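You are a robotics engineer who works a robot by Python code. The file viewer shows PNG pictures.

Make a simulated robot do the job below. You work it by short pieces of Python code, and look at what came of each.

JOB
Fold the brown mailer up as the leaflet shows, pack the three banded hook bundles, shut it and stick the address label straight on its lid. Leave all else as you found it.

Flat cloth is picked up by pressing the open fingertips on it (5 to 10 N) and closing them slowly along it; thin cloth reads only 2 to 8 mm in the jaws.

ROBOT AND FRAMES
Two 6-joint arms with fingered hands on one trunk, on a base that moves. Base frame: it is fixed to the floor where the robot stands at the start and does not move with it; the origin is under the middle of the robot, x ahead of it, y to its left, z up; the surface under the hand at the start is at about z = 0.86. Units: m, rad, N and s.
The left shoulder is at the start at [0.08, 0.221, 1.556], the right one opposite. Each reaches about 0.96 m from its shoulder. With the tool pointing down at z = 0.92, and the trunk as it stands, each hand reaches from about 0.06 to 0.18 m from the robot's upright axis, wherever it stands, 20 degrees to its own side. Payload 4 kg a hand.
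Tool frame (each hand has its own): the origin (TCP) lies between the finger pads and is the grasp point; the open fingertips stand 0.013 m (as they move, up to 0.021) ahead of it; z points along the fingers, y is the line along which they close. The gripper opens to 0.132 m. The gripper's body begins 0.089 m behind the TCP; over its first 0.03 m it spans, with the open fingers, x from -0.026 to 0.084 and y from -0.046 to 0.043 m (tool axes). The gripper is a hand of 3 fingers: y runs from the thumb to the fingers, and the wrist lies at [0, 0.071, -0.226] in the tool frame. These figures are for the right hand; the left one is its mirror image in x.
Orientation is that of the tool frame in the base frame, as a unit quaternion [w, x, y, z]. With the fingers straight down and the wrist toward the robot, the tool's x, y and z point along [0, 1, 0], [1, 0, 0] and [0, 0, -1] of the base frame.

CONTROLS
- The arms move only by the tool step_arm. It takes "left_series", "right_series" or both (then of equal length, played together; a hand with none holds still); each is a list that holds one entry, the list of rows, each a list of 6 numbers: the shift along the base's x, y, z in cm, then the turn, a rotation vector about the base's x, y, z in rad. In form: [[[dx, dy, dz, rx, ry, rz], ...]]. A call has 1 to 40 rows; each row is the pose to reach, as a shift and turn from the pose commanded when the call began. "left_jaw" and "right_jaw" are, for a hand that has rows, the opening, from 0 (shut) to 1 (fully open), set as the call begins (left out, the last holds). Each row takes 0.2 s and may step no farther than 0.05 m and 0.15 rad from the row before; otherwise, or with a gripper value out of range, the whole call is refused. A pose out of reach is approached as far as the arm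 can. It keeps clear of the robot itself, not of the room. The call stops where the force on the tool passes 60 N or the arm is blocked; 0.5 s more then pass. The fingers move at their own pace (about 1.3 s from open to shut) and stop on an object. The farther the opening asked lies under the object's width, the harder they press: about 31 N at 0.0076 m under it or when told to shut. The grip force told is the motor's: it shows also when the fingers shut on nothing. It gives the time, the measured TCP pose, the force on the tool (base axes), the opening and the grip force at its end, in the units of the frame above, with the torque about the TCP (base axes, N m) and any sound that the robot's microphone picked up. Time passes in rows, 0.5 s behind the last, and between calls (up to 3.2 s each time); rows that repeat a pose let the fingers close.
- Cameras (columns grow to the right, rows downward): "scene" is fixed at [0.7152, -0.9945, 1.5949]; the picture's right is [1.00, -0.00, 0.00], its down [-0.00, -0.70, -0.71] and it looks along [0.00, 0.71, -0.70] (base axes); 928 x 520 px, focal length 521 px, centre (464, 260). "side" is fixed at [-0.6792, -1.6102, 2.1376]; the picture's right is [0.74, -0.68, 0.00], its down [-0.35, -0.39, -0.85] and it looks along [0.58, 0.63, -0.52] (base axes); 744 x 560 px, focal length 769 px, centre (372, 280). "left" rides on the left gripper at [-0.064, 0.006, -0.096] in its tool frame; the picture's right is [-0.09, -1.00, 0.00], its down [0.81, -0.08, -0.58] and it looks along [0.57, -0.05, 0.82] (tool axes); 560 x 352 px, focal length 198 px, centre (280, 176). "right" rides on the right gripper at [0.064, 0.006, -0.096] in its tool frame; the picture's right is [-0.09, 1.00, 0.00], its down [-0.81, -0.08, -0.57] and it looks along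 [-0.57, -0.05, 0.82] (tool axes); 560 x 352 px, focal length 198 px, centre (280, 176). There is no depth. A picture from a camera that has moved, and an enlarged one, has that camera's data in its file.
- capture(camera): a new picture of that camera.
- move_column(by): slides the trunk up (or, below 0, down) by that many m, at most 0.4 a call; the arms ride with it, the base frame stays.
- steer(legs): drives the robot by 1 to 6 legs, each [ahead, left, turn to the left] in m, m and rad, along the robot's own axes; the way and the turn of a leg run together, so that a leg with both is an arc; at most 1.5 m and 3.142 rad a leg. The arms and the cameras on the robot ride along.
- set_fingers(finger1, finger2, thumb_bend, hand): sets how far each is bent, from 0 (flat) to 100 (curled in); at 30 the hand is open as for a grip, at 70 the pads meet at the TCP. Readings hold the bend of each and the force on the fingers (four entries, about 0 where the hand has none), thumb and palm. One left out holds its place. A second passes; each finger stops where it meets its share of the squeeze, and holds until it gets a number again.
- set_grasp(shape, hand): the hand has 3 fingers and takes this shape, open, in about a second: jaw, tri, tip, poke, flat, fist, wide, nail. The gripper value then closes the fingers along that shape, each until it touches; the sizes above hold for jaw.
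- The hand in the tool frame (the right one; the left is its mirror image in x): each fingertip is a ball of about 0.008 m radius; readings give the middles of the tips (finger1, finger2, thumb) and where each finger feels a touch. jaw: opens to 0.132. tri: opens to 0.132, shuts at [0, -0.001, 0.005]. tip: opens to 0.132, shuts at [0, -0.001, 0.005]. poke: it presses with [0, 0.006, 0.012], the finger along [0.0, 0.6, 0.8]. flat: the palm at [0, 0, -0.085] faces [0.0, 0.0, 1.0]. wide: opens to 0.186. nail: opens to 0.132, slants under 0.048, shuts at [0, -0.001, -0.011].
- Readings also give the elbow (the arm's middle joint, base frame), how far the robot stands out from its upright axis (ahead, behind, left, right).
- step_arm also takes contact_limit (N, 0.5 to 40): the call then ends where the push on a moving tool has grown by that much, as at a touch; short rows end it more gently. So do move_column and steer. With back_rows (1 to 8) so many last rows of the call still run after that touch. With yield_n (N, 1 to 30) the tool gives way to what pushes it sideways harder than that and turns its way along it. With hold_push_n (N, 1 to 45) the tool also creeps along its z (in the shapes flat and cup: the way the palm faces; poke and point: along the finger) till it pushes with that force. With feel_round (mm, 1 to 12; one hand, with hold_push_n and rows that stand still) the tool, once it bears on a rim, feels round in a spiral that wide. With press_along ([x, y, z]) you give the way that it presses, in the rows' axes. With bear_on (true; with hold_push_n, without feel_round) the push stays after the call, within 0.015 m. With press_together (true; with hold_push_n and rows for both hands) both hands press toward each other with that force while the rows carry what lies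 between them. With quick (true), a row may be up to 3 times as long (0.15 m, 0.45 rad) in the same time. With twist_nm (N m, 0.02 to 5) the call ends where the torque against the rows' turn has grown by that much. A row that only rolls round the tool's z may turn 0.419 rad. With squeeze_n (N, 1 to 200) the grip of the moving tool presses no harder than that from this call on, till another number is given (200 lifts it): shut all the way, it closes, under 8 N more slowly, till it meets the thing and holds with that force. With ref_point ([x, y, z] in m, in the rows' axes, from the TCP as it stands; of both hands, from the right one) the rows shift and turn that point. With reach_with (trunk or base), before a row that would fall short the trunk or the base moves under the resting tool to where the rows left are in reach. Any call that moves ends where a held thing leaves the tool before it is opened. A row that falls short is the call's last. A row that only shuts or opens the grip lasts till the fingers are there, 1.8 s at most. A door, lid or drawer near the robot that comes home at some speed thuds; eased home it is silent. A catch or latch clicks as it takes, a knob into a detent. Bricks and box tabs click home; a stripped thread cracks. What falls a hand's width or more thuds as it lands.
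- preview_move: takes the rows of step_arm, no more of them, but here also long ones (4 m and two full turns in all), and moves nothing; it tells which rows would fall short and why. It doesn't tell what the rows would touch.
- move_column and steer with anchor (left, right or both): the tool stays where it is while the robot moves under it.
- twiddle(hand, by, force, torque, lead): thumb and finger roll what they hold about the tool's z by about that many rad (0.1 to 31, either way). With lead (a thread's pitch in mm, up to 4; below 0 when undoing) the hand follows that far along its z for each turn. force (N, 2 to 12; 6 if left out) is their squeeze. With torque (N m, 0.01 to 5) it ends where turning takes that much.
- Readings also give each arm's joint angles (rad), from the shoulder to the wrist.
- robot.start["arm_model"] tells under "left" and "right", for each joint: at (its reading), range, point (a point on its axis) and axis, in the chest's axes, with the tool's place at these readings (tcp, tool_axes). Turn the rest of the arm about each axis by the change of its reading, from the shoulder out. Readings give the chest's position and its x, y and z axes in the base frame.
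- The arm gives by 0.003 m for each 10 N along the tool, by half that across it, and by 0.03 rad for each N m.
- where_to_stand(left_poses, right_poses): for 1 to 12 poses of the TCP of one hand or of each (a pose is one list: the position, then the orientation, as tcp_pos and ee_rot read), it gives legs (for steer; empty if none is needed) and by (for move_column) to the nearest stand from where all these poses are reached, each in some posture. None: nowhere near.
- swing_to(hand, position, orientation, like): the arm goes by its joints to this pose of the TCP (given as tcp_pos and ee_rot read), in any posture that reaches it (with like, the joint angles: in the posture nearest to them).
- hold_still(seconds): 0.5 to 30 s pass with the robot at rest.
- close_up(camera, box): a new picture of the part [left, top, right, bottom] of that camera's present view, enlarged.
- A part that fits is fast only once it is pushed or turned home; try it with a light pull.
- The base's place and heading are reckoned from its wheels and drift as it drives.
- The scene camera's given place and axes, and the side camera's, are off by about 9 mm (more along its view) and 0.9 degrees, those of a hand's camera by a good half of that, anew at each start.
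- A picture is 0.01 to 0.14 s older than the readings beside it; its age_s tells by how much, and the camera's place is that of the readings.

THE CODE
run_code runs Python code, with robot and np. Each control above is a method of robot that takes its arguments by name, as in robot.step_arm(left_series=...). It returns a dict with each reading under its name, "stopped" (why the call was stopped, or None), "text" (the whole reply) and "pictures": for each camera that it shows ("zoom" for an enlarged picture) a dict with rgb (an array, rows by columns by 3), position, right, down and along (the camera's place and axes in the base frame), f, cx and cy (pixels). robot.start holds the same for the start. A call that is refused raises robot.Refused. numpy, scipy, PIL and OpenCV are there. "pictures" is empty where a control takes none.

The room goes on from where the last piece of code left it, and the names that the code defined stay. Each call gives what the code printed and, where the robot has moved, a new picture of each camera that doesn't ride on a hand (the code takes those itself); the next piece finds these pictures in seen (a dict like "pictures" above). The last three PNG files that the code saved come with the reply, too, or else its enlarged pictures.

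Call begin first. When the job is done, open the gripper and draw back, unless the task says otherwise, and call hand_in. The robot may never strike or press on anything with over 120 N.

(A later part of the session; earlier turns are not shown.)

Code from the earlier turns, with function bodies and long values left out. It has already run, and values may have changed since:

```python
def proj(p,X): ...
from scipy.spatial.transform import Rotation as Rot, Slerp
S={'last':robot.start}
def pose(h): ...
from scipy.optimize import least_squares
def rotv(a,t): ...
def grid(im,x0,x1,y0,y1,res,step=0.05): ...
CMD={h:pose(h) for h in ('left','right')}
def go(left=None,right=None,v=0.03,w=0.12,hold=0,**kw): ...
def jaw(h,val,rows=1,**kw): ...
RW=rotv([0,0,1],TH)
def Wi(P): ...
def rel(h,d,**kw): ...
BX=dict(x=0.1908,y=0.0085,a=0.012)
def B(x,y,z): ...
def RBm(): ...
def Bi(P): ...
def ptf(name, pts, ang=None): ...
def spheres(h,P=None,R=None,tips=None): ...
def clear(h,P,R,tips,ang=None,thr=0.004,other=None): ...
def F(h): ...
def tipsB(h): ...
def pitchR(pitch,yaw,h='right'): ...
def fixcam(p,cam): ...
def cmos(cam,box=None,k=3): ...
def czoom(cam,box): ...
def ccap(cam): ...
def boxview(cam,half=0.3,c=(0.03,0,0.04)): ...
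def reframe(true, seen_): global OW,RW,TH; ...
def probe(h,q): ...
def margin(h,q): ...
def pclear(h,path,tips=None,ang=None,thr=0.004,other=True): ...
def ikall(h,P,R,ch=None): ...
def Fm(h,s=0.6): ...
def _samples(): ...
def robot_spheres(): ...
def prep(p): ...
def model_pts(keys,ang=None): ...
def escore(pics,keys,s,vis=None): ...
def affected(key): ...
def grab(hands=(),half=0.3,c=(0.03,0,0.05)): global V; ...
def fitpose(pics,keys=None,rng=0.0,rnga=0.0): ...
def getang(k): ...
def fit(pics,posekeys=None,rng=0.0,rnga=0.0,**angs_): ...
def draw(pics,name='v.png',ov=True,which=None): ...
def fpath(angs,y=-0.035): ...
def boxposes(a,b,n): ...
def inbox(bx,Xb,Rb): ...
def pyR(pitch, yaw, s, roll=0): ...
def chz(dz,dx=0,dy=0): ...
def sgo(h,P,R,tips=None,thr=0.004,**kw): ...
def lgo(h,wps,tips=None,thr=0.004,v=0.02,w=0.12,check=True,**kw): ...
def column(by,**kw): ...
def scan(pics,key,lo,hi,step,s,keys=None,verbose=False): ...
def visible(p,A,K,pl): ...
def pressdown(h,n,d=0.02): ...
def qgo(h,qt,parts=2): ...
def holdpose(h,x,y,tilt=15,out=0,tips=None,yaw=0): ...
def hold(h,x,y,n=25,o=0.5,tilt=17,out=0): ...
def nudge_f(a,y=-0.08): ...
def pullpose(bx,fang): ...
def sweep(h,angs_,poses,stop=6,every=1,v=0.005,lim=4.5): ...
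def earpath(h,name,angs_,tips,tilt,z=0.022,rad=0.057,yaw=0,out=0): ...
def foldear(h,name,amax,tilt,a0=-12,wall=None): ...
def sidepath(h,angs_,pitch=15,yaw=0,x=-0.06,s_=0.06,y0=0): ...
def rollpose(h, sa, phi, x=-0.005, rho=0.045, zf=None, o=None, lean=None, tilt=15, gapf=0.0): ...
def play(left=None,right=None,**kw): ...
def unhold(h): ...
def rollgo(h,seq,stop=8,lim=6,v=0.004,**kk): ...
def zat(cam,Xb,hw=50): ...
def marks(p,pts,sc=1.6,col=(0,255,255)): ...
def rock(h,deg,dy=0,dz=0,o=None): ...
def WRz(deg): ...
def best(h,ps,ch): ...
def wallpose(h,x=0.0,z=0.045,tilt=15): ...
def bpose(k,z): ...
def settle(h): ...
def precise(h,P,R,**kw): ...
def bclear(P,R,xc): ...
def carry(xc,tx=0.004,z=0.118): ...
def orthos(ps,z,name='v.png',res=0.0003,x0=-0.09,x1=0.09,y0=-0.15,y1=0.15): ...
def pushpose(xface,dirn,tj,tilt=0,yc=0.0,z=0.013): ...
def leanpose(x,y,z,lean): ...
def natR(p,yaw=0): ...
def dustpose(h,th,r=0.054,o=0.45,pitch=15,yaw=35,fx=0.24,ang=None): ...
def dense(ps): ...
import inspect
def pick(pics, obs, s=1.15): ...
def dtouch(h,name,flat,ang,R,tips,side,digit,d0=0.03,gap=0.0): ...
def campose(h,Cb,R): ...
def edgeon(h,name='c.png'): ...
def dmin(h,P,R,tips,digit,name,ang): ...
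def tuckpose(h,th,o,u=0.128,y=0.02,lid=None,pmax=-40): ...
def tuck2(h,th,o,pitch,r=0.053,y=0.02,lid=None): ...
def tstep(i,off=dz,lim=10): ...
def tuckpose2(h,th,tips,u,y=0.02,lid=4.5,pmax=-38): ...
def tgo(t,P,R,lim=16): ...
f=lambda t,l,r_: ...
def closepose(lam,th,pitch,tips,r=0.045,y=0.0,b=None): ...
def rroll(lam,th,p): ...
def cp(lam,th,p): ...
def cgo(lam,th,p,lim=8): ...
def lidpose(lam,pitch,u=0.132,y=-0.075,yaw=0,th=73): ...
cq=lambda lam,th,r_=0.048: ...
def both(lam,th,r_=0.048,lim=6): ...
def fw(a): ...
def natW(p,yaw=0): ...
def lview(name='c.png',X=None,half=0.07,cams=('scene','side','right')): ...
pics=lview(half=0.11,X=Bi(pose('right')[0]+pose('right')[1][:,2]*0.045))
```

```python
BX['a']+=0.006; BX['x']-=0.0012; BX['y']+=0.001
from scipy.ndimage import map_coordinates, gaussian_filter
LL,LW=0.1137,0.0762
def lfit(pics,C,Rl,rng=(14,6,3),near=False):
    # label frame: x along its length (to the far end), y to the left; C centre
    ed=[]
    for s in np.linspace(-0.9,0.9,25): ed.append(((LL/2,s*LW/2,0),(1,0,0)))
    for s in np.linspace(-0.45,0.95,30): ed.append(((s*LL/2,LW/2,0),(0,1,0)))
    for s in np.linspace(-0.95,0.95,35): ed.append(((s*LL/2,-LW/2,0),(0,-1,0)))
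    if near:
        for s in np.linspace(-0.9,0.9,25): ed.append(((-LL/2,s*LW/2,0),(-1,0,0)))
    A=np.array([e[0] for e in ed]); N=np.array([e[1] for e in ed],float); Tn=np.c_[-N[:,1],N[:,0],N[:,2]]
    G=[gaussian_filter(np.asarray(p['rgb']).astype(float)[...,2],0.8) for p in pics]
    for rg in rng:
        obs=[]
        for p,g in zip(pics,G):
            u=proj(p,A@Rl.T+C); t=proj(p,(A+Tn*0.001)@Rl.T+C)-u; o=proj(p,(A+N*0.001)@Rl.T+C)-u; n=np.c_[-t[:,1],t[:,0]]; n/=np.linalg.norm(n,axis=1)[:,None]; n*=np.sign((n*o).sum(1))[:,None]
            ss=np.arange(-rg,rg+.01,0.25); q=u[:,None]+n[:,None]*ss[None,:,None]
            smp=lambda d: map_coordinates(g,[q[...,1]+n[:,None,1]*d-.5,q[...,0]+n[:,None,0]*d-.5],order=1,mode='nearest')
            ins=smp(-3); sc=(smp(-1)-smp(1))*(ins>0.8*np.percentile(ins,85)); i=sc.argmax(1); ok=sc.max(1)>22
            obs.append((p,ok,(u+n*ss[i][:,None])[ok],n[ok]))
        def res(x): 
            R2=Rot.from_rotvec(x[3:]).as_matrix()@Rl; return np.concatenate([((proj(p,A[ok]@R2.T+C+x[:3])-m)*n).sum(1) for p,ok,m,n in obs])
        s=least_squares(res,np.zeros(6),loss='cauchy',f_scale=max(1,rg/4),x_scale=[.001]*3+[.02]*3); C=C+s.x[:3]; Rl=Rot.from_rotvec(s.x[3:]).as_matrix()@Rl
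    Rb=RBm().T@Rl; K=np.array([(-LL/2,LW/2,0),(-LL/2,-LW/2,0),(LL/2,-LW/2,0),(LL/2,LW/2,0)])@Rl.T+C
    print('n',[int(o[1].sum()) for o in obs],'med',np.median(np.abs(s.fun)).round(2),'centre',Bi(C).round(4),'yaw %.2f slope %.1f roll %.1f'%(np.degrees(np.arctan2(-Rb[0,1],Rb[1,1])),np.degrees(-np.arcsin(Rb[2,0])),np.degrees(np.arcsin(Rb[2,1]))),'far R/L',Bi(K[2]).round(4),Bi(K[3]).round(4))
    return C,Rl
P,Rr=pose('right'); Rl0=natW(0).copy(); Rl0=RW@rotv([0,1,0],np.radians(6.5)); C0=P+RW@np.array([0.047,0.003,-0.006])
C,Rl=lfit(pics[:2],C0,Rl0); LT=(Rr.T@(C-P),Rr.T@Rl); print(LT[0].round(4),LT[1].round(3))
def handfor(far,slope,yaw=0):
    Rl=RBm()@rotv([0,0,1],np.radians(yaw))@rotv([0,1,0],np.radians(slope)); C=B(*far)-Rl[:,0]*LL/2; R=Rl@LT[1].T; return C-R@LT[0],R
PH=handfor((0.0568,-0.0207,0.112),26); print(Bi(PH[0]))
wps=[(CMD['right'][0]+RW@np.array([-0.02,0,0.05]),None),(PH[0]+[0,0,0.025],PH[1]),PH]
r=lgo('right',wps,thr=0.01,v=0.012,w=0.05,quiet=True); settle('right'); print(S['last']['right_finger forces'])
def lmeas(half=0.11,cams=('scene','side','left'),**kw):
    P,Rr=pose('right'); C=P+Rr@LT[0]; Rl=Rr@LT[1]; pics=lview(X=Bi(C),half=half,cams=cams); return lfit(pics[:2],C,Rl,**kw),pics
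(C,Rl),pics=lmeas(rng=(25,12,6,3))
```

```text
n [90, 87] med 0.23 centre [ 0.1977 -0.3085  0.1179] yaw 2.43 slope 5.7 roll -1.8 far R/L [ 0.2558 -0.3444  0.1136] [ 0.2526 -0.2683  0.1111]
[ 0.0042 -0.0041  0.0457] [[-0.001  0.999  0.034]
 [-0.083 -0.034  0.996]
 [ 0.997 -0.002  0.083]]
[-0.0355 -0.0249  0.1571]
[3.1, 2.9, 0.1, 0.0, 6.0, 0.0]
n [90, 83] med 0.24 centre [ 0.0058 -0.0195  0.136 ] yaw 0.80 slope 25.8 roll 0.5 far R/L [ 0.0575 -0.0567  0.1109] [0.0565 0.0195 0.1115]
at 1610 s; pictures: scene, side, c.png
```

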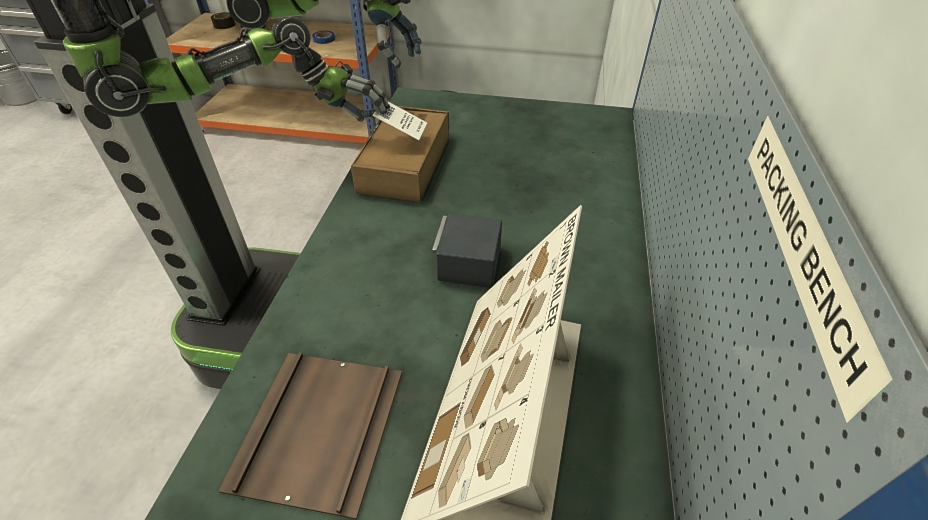

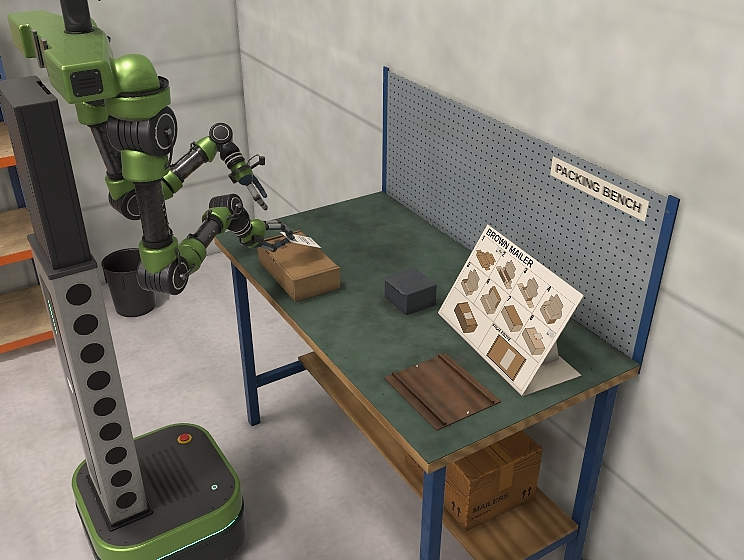

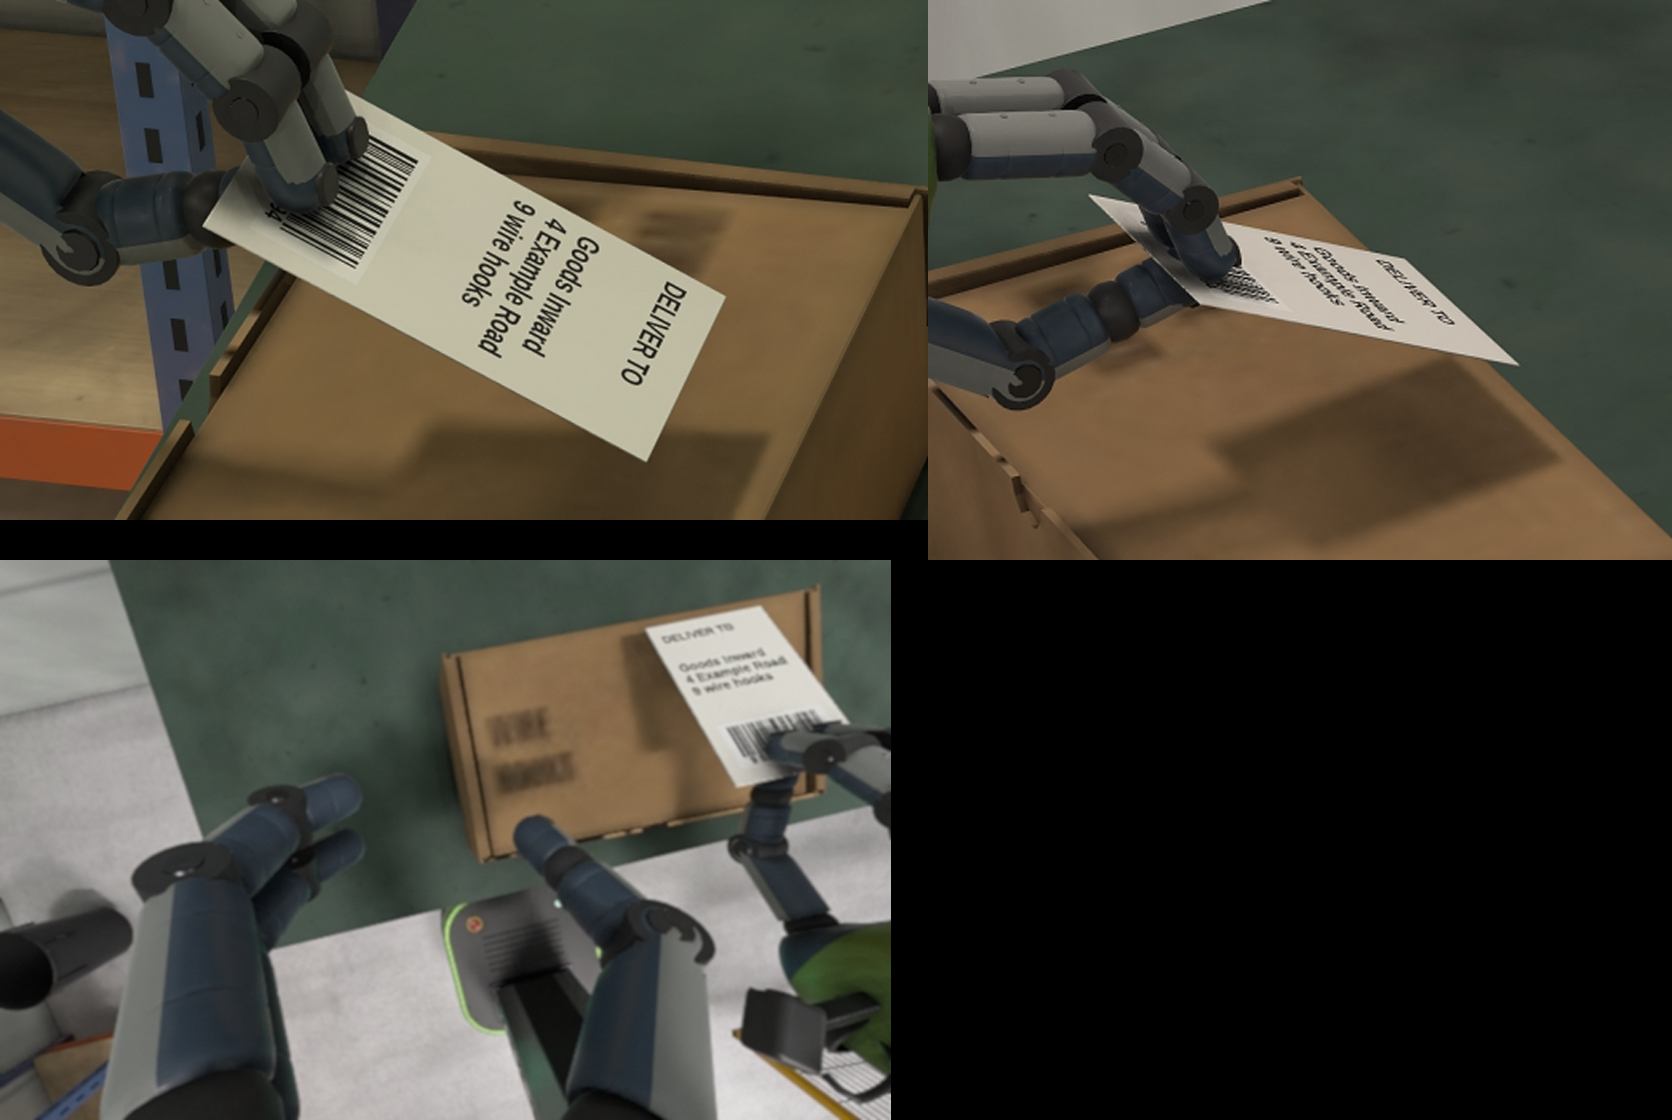

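```python
def relab(C,Rl):
    global LT
    P,Rr=CMD['right']; LT=(Rr.T@(C-P),Rr.T@Rl)
relab(C,Rl)
PH=handfor((0.0565,-0.0207,0.0815),27); print(Bi(PH[0]),clear('right',*PH,S['last']['right_fingertips'],None,0.03))
r=go(right=PH,v=0.004,w=0.02,quiet=True,hold=1,contact_limit=2); settle('right'); print(F('right'))
(C,Rl),pics=lmeas(rng=(14,6,3))
# lid height from its outline
print(ptf('lid',[(0.1515+0.019,0,-0.0015),(0.1515+0.12,0,-0.0015)]))
```

```text
[-0.0368 -0.0253  0.1295] {'f': ('tha', 21.1), 'lid': ('thb', 22.2), 'tuck': ('thb', 22.2)}
[-0.0185  0.0983  0.1   ]
n [90, 84] med 0.24 centre [ 0.0058 -0.0226  0.1064] yaw -2.18 slope 28.1 roll -0.3 far R/L [ 0.0544 -0.0627  0.0799] [0.0573 0.0134 0.0794]
[[ 0.0565  0.      0.0783]
 [-0.0445  0.      0.0783]]
at 1612 s; pictures: scene, side, c.png
```

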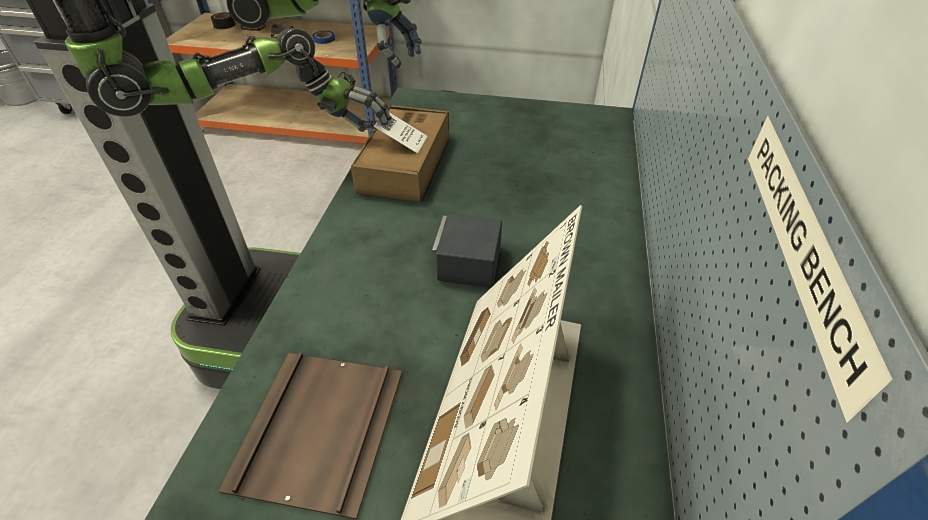

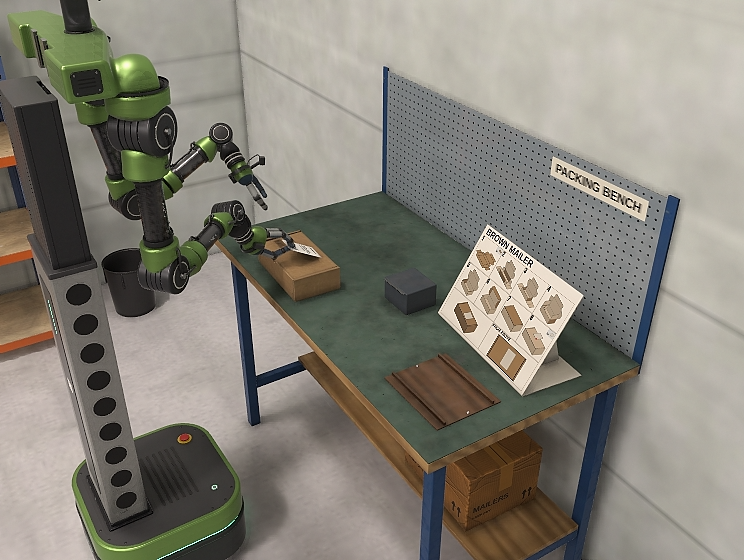

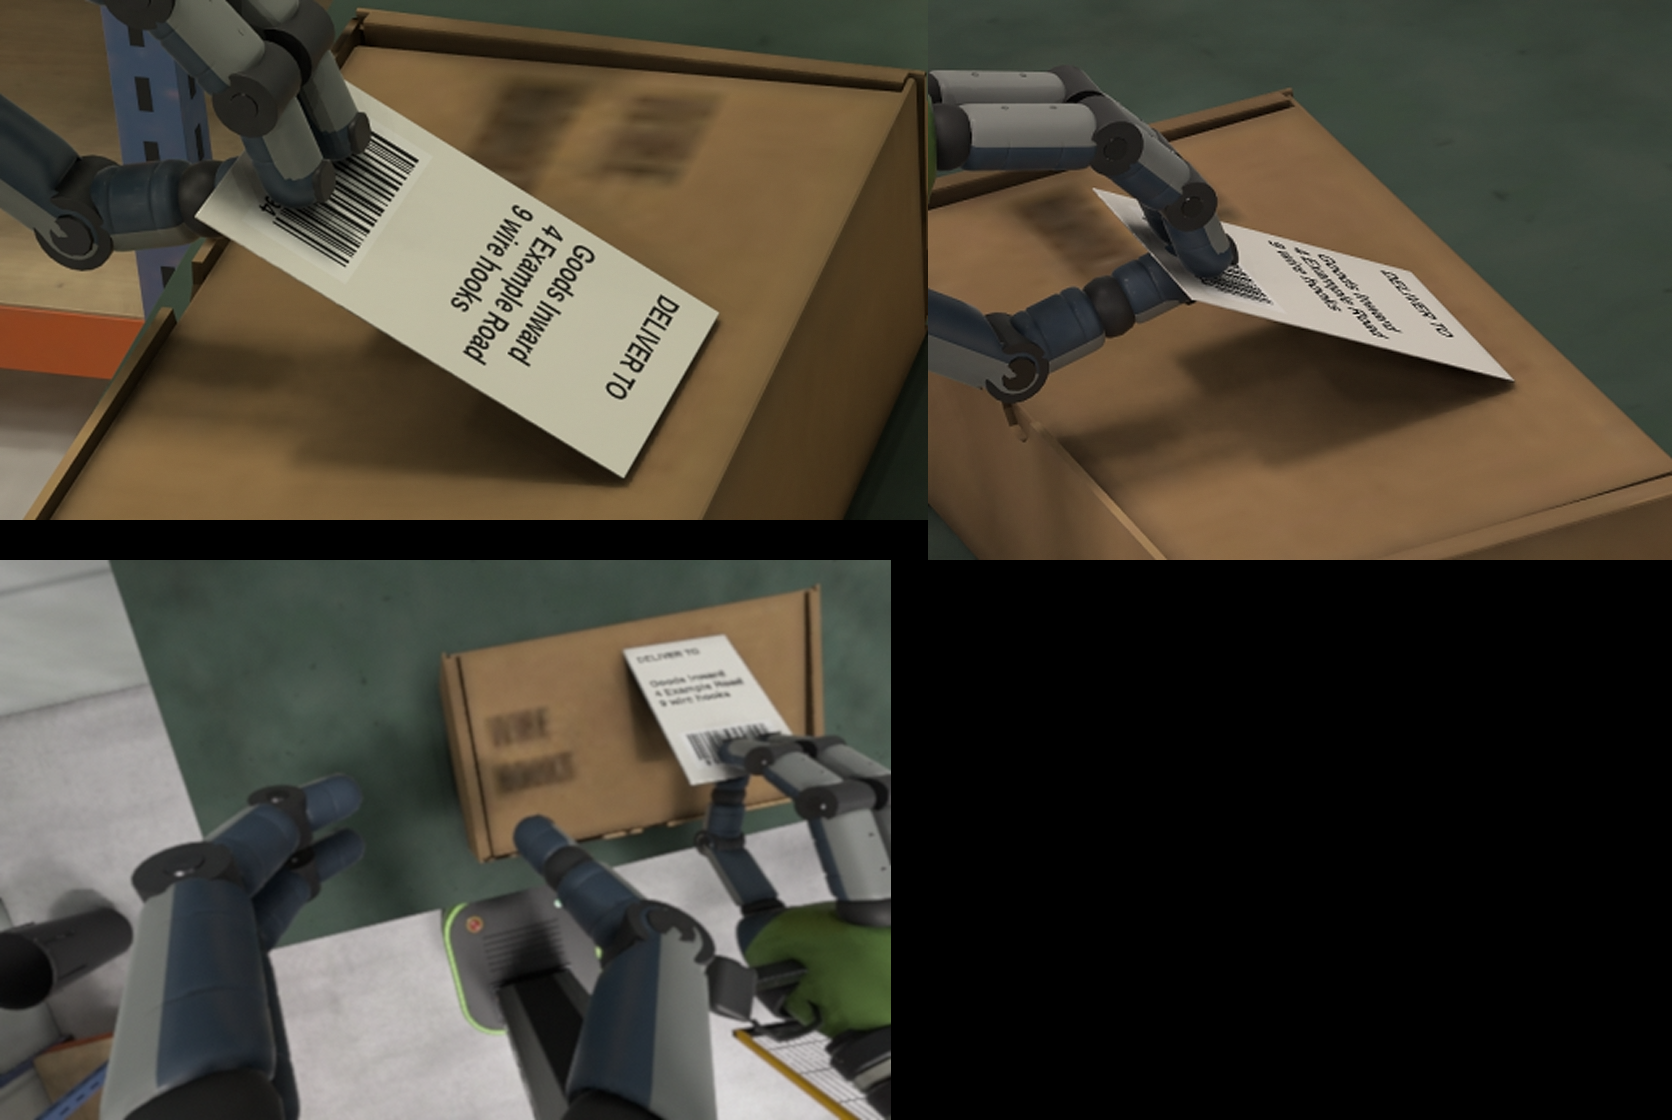

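```python
P,Rr=pose('right'); print('hand err deg (B)',np.degrees(RBm().T@Rot.from_matrix(Rr@PH[1].T).as_rotvec()).round(2),((P-PH[0])@RBm()*1000).round(1))
print('label in hand change',np.degrees(RBm().T@Rot.from_matrix(Rl@(Rr@LT[1]).T).as_rotvec()).round(2), ((C-P-Rr@LT[0])@RBm()*1000).round(1))
relab(C,Rl)
PH=handfor((0.0565,-0.0207,0.0825),27.5)
r=go(right=PH,v=0.002,w=0.012,quiet=True,hold=2,contact_limit=2); settle('right')
(C,Rl),pics=lmeas(rng=(14,6,3))
P,Rr=pose('right'); print('hand err deg (B)',np.degrees(RBm().T@Rot.from_matrix(Rr@PH[1].T).as_rotvec()).round(2),((P-PH[0])@RBm()*1000).round(1))
print('label in hand change',np.degrees(RBm().T@Rot.from_matrix(Rl@(Rr@LT[1]).T).as_rotvec()).round(2), ((C-P-Rr@LT[0])@RBm()*1000).round(1))
```

```text
hand err deg (B) [0.04 0.48 0.33] [-0.3 -1.5  0.7]
label in hand change [-0.37  0.66 -2.5 ] [ 0.4 -0.6 -1.3]
n [90, 83] med 0.23 centre [ 0.0064 -0.0189  0.1091] yaw 1.05 slope 27.4 roll -0.1 far R/L [ 0.0576 -0.0561  0.083 ] [0.0562 0.0201 0.0829]
hand err deg (B) [ 0.18 -0.11 -0.34] [ 1.   3.2 -1.1]
label in hand change [-0.27  0.05  1.39] [-0.8 -1.2  1.4]
at 1614 s; pictures: scene, side, c.png
```

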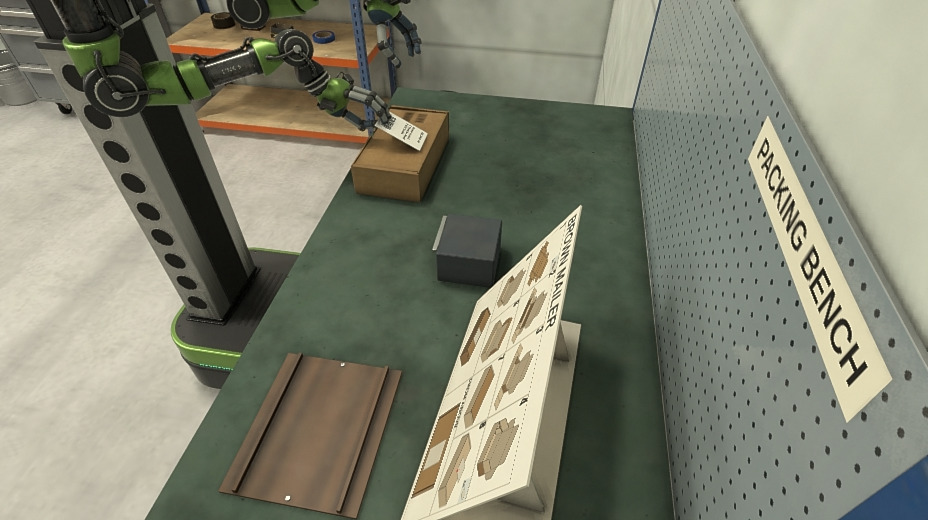

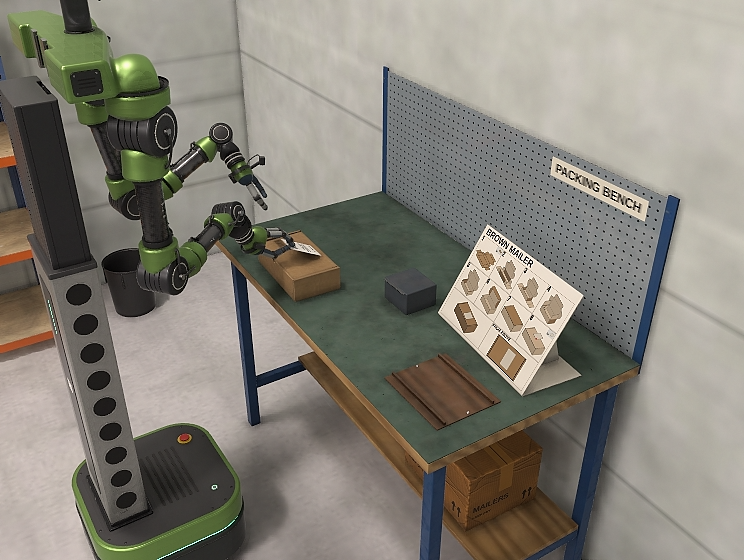

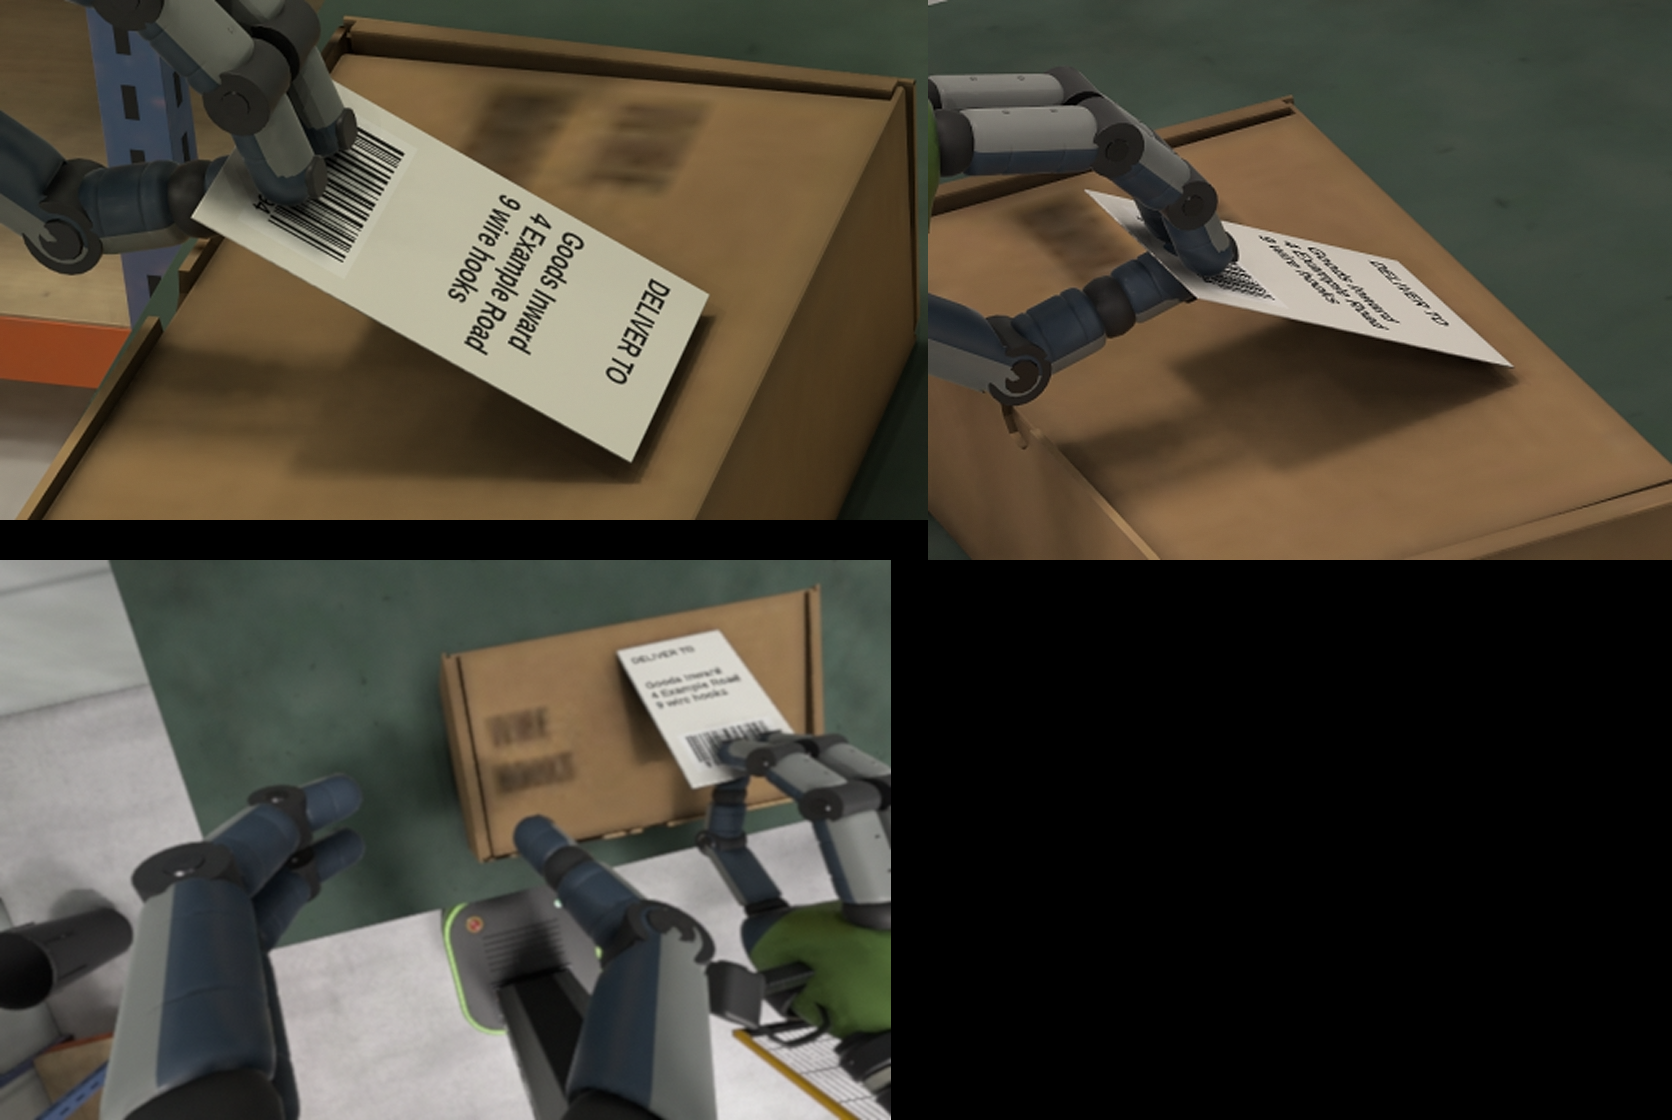

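```python
relab(C,Rl)
PH=handfor((0.0565,-0.0200,0.0775),27.4,yaw=0.45)
r=go(right=PH,v=0.002,w=0.012,quiet=True,hold=2,contact_limit=2); settle('right'); print(F('right'),S['last']['right_finger forces'])
(C,Rl),pics=lmeas(rng=(14,6,3))
# grip point on the label, and hand pose for a given label slope and hand pitch
P,Rr=CMD['right']; g_t=np.array([0,-0.001,0.0042]); G0=P+Rr@g_t; FAR=C+Rl[:,0]*LL/2; dl=(G0-FAR)@Rl; print('grip from far edge',dl.round(4),Bi(FAR))
Rh0=Rr.copy(); p0=np.degrees(-np.arcsin((RBm().T@Rr)[2,2])); print('hand pitch',p0)
def lay(slope,pitch,dy=0,dyaw=0):
    Rl_=RBm()@rotv([0,1,0],np.radians(slope)); G=B(0.0565,-0.0203+dy,0.0782)+Rl_@np.array([dl[0],dl[1],dl[2]])
    R=RBm()@rotv([0,0,1],np.radians(dyaw))@rotv([0,1,0],np.radians(pitch-p0))@RBm().T@Rh0; return G-R@g_t,R
for s_,p_ in ((27.4,p0),(22,25),(18,27),(15,30),(13,32),(12,35)):
    T=lay(s_,p_); print(s_,p_,Bi(T[0]).round(4),clear('right',*T,S['last']['right_fingertips'],None,0.02))
print(Bi(CMD['right'][0]))
```

```text
[0.5525 0.3078 0.2   ] [3.4, 3.2, 0.0, 0.1, 6.6, 0.0]
n [90, 83] med 0.24 centre [ 0.0061 -0.0202  0.1039] yaw 0.53 slope 27.0 roll -0.0 far R/L [ 0.0571 -0.0579  0.0781] [0.0563 0.0183 0.0781]
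grip from far edge [-0.1    -0.0045 -0.0011] [ 0.0567 -0.0198  0.0781]
hand pitch 21.51608596679056
27.4 21.51608596679056 [-0.0363 -0.0249  0.1257] {'f': ('tha', 16.3), 'lid': ('thb', 17.4), 'tuck': ('thb', 17.4)}
22 25 [-0.04   -0.0249  0.1173] {'f': ('thb', 12.4), 'lid': ('thb', 13.1), 'tuck': ('thb', 13.1)}
18 27 [-0.0422 -0.0249  0.1108] {'f': ('thb', 8.0), 'lid': ('thb', 8.8), 'tuck': ('thb', 8.8)}
15 30 [-0.0435 -0.0249  0.106 ] {'f': ('thb', 5.6), 'lid': ('thb', 6.0), 'tuck': ('thb', 6.0)}
13 32 [-0.0442 -0.0249  0.1027] {'f': ('thb', 3.6), 'lid': ('thb', 4.1), 'tuck': ('thb', 4.2)}
12 35 [-0.0444 -0.0249  0.1011] {'f': ('thb', 4.0), 'lid': ('thb', 4.1), 'tuck': ('thb', 4.1)}
[-0.0364 -0.0252  0.125 ]
at 1616 s; pictures: scene, side, c.png
```

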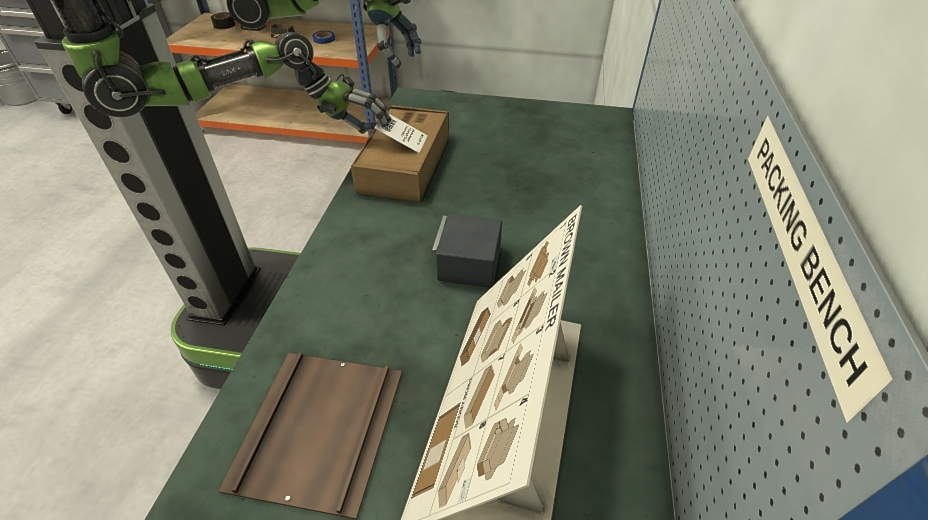

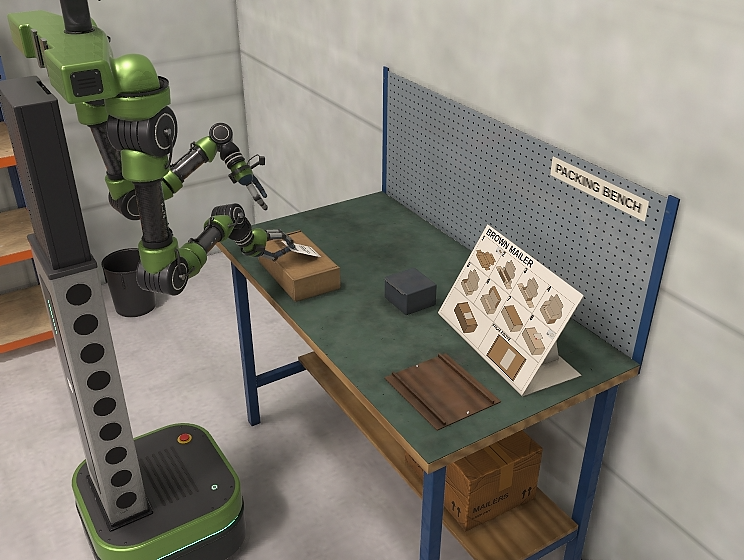

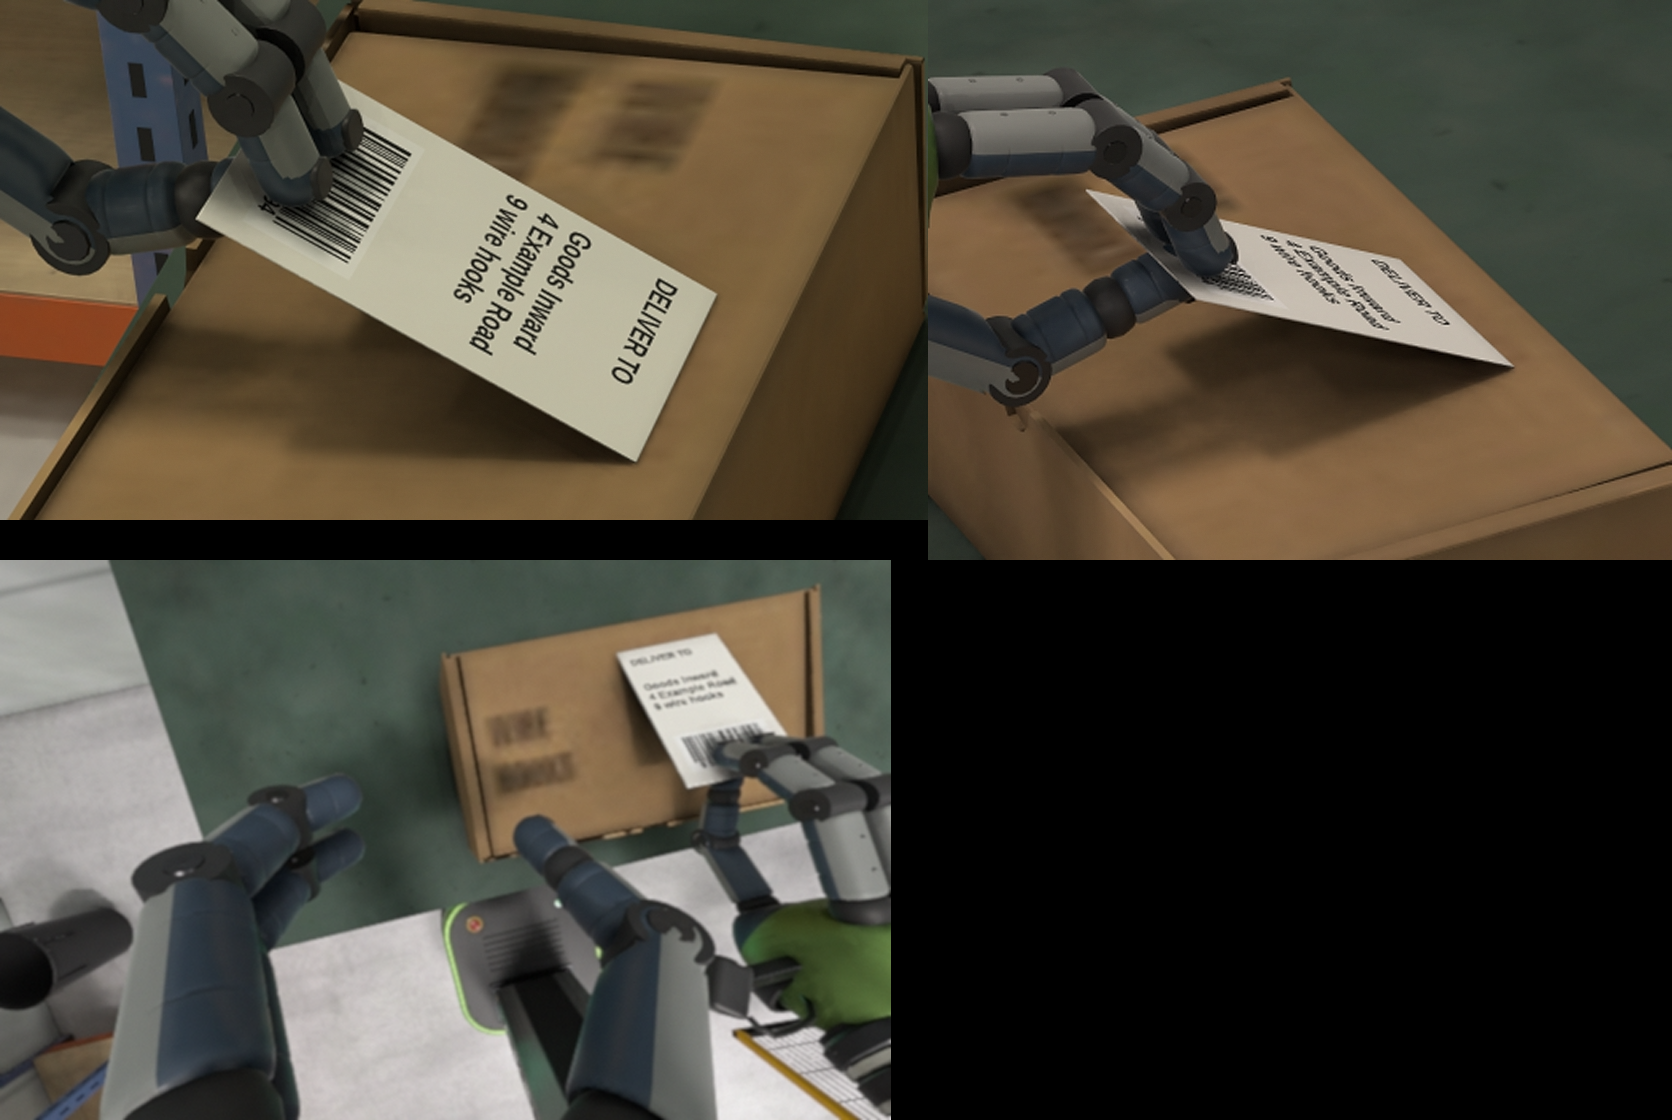

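```python
for s_,p_ in ((22,24),(17.5,26)):
    r=go(right=lay(s_,p_),v=0.002,w=0.012,quiet=True,hold=2,contact_limit=2.5); print(F('right'),r['right_finger forces'],r['right_fingertips'],r['stopped'])
    if r['stopped']: break
settle('right')
def lmeas2(slope,half=0.11,rng=(14,6,3),far=(0.0565,-0.0203,0.0782),near=False):
    Rl=RBm()@rotv([0,1,0],np.radians(slope)); C=B(*far)-Rl[:,0]*LL/2; pics=lview(X=Bi(C),half=half,cams=('scene','side','left')); return lfit(pics[:2],C,Rl,rng=rng,near=near),pics
(C,Rl),pics=lmeas2(17.5)
```

```text
[-0.3263  0.6508 -0.7   ] [3.6, 3.3, 0.0, 0.0, 6.6, 0.0] [[0.0124, 0.0059, 0.0052], [-0.0122, 0.006, 0.0053], [0.0001, -0.0064, 0.004]] None
[ 0.0909  1.1365 -0.2   ] [3.9, 3.8, 0.1, 0.0, 7.2, 0.0] [[0.0124, 0.0059, 0.0052], [-0.0122, 0.006, 0.0053], [0.0001, -0.0064, 0.004]] None
n [90, 84] med 0.26 centre [ 0.0026 -0.0199  0.0948] yaw 0.43 slope 17.2 roll -0.1 far R/L [ 0.0572 -0.0576  0.078 ] [0.0566 0.0186 0.0779]
at 1619 s; pictures: scene, side, c.png
```

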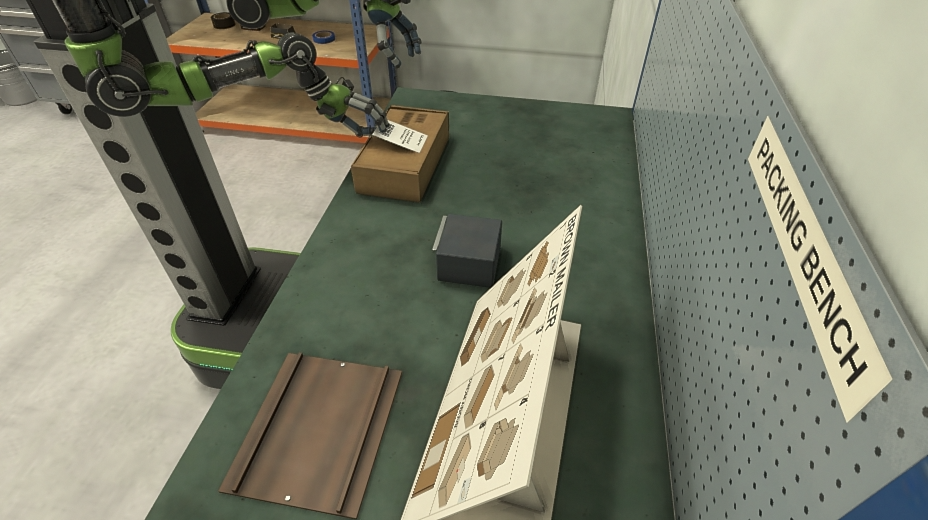

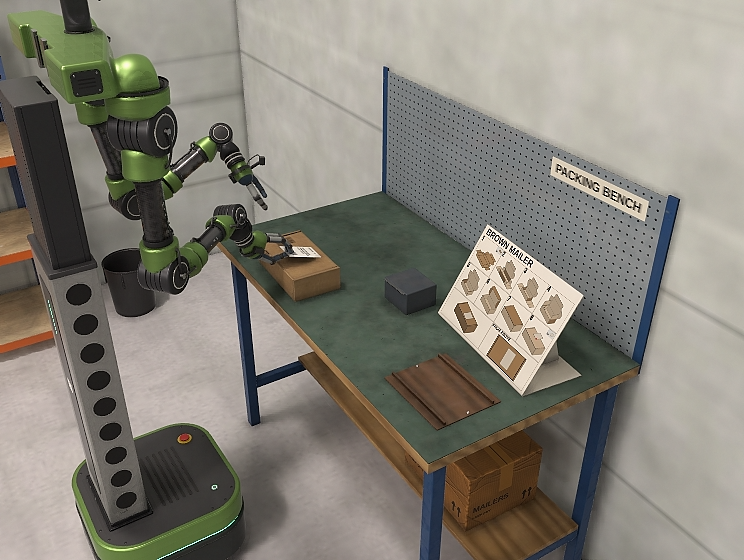

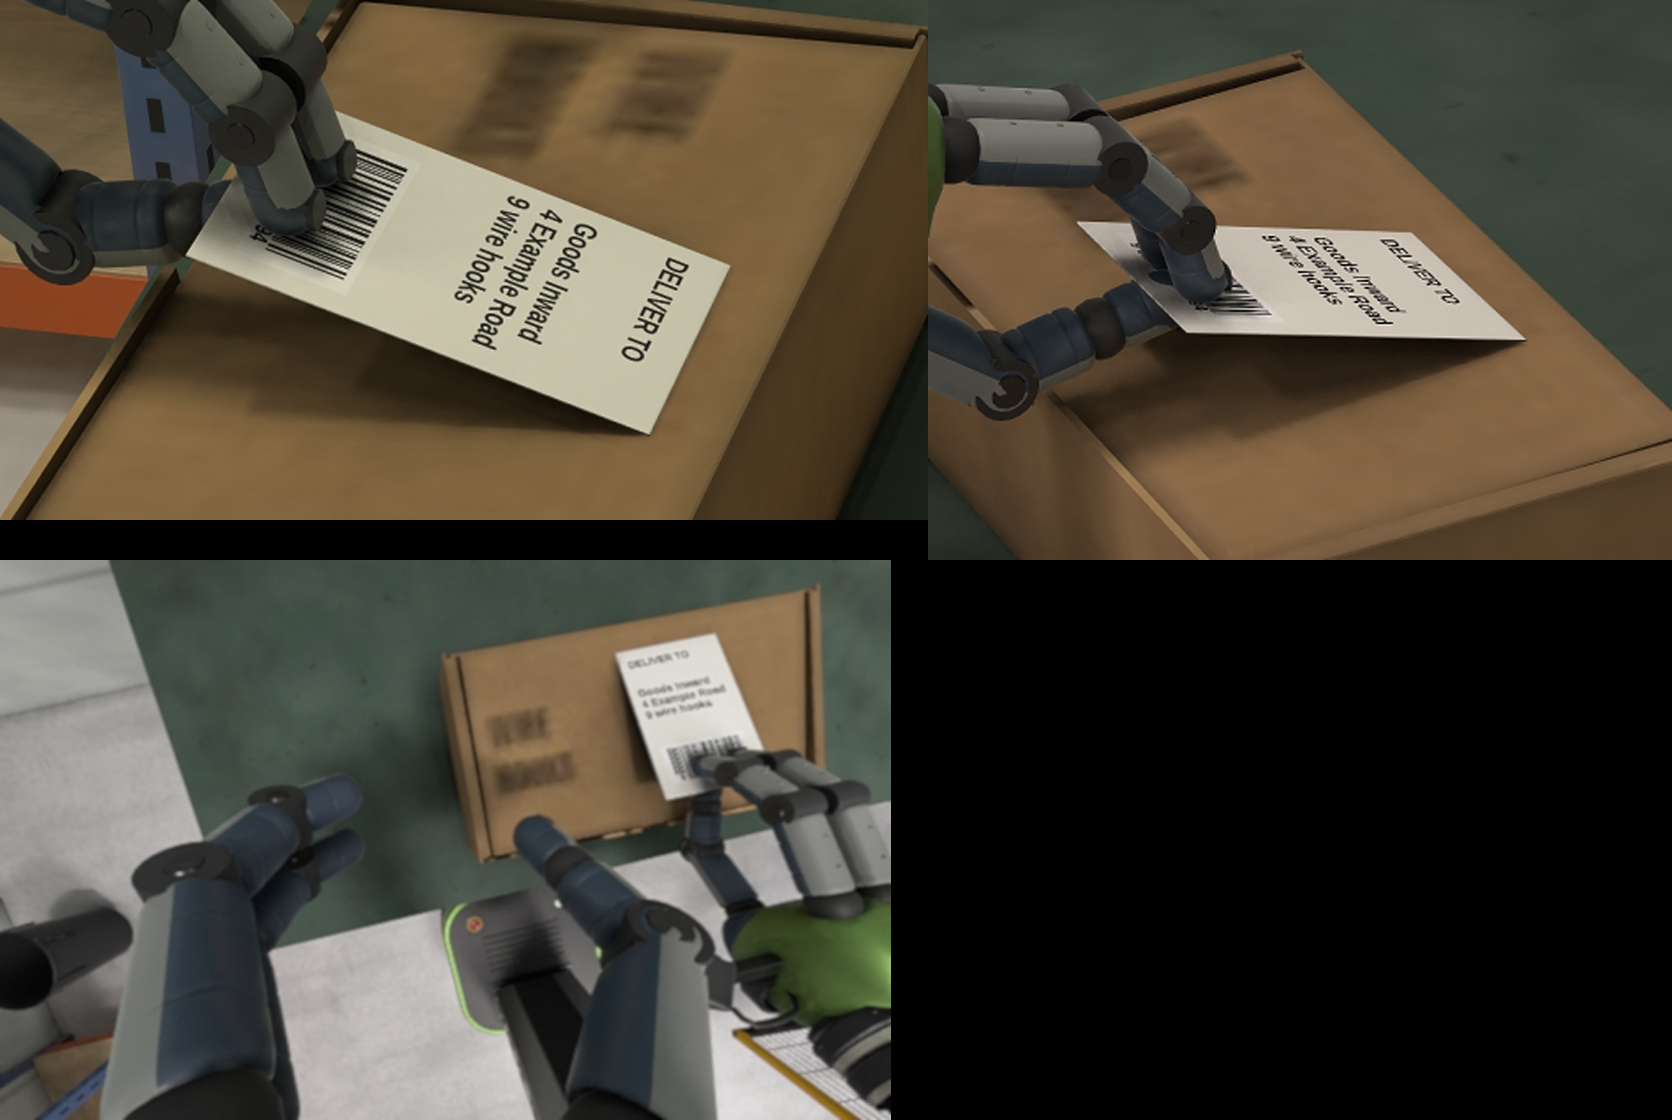

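```python
r=jaw('left',0,rows=6,squeeze_n=15); tL=np.array(r['left_fingertips']); print(tL, S['last']['right_finger forces'])
RL=pitchR(70,-20,'left'); low=int(np.argmin((tL@RL.T)[:,2])); print(low,(tL@RL.T@RBm()).round(4))
pin=B(0.0470,-0.0200,0.0900); PL=pin-RL@tL[low]
print(clear('left',PL,RL,tL.tolist(),None,0.03,spheres('right')))
r=lgo('left',[(PL+RBm()@np.array([0,0.05,0.08]),RL),(PL+[0,0,0.025],RL)],thr=0.012,v=0.015,quiet=True)
if r:
    precise('left',PL+[0,0,0.008],RL,v=0.004); print(tipsB('left').round(4))
    (C,Rl),pics=lmeas2(17.2)
```

```text
[[-0.0119  0.0023  0.0047]
 [ 0.0115  0.0042  0.0038]
 [-0.0005 -0.0023  0.002 ]] [3.9, 3.7, 0.0, 0.0, 7.3, 0.0]
1 [[ 0.0128 -0.0022 -0.0003]
 [-0.0075  0.0072 -0.0075]
 [ 0.0003 -0.0026 -0.0017]]
{'b': ('f1c', 12.5), 'lid': ('f2c', 3.7)}
at [ 0.1807 -0.1019  0.1049] err [-0.5  0.6  0.6]
[[ 0.0678 -0.03    0.1046]
 [ 0.0476 -0.0206  0.0974]
 [ 0.0553 -0.0303  0.1032]]
numpy/_core/fromnumeric.py:3860: RuntimeWarning: Mean of empty slice.
  return _methods._mean(a, axis=axis, dtype=dtype,
numpy/_core/_methods.py:144: RuntimeWarning: invalid value encountered in scalar divide
  ret = ret.dtype.type(ret / rcount)
n [0, 0] med nan centre [-1.5924 -1.0968  1.089 ] yaw 50.08 slope 28.4 roll 27.1 far R/L [-1.5461 -1.0729  1.0446] [-1.5982 -1.0293  1.0792]
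at 1629 s; pictures: scene, side, c.png
```

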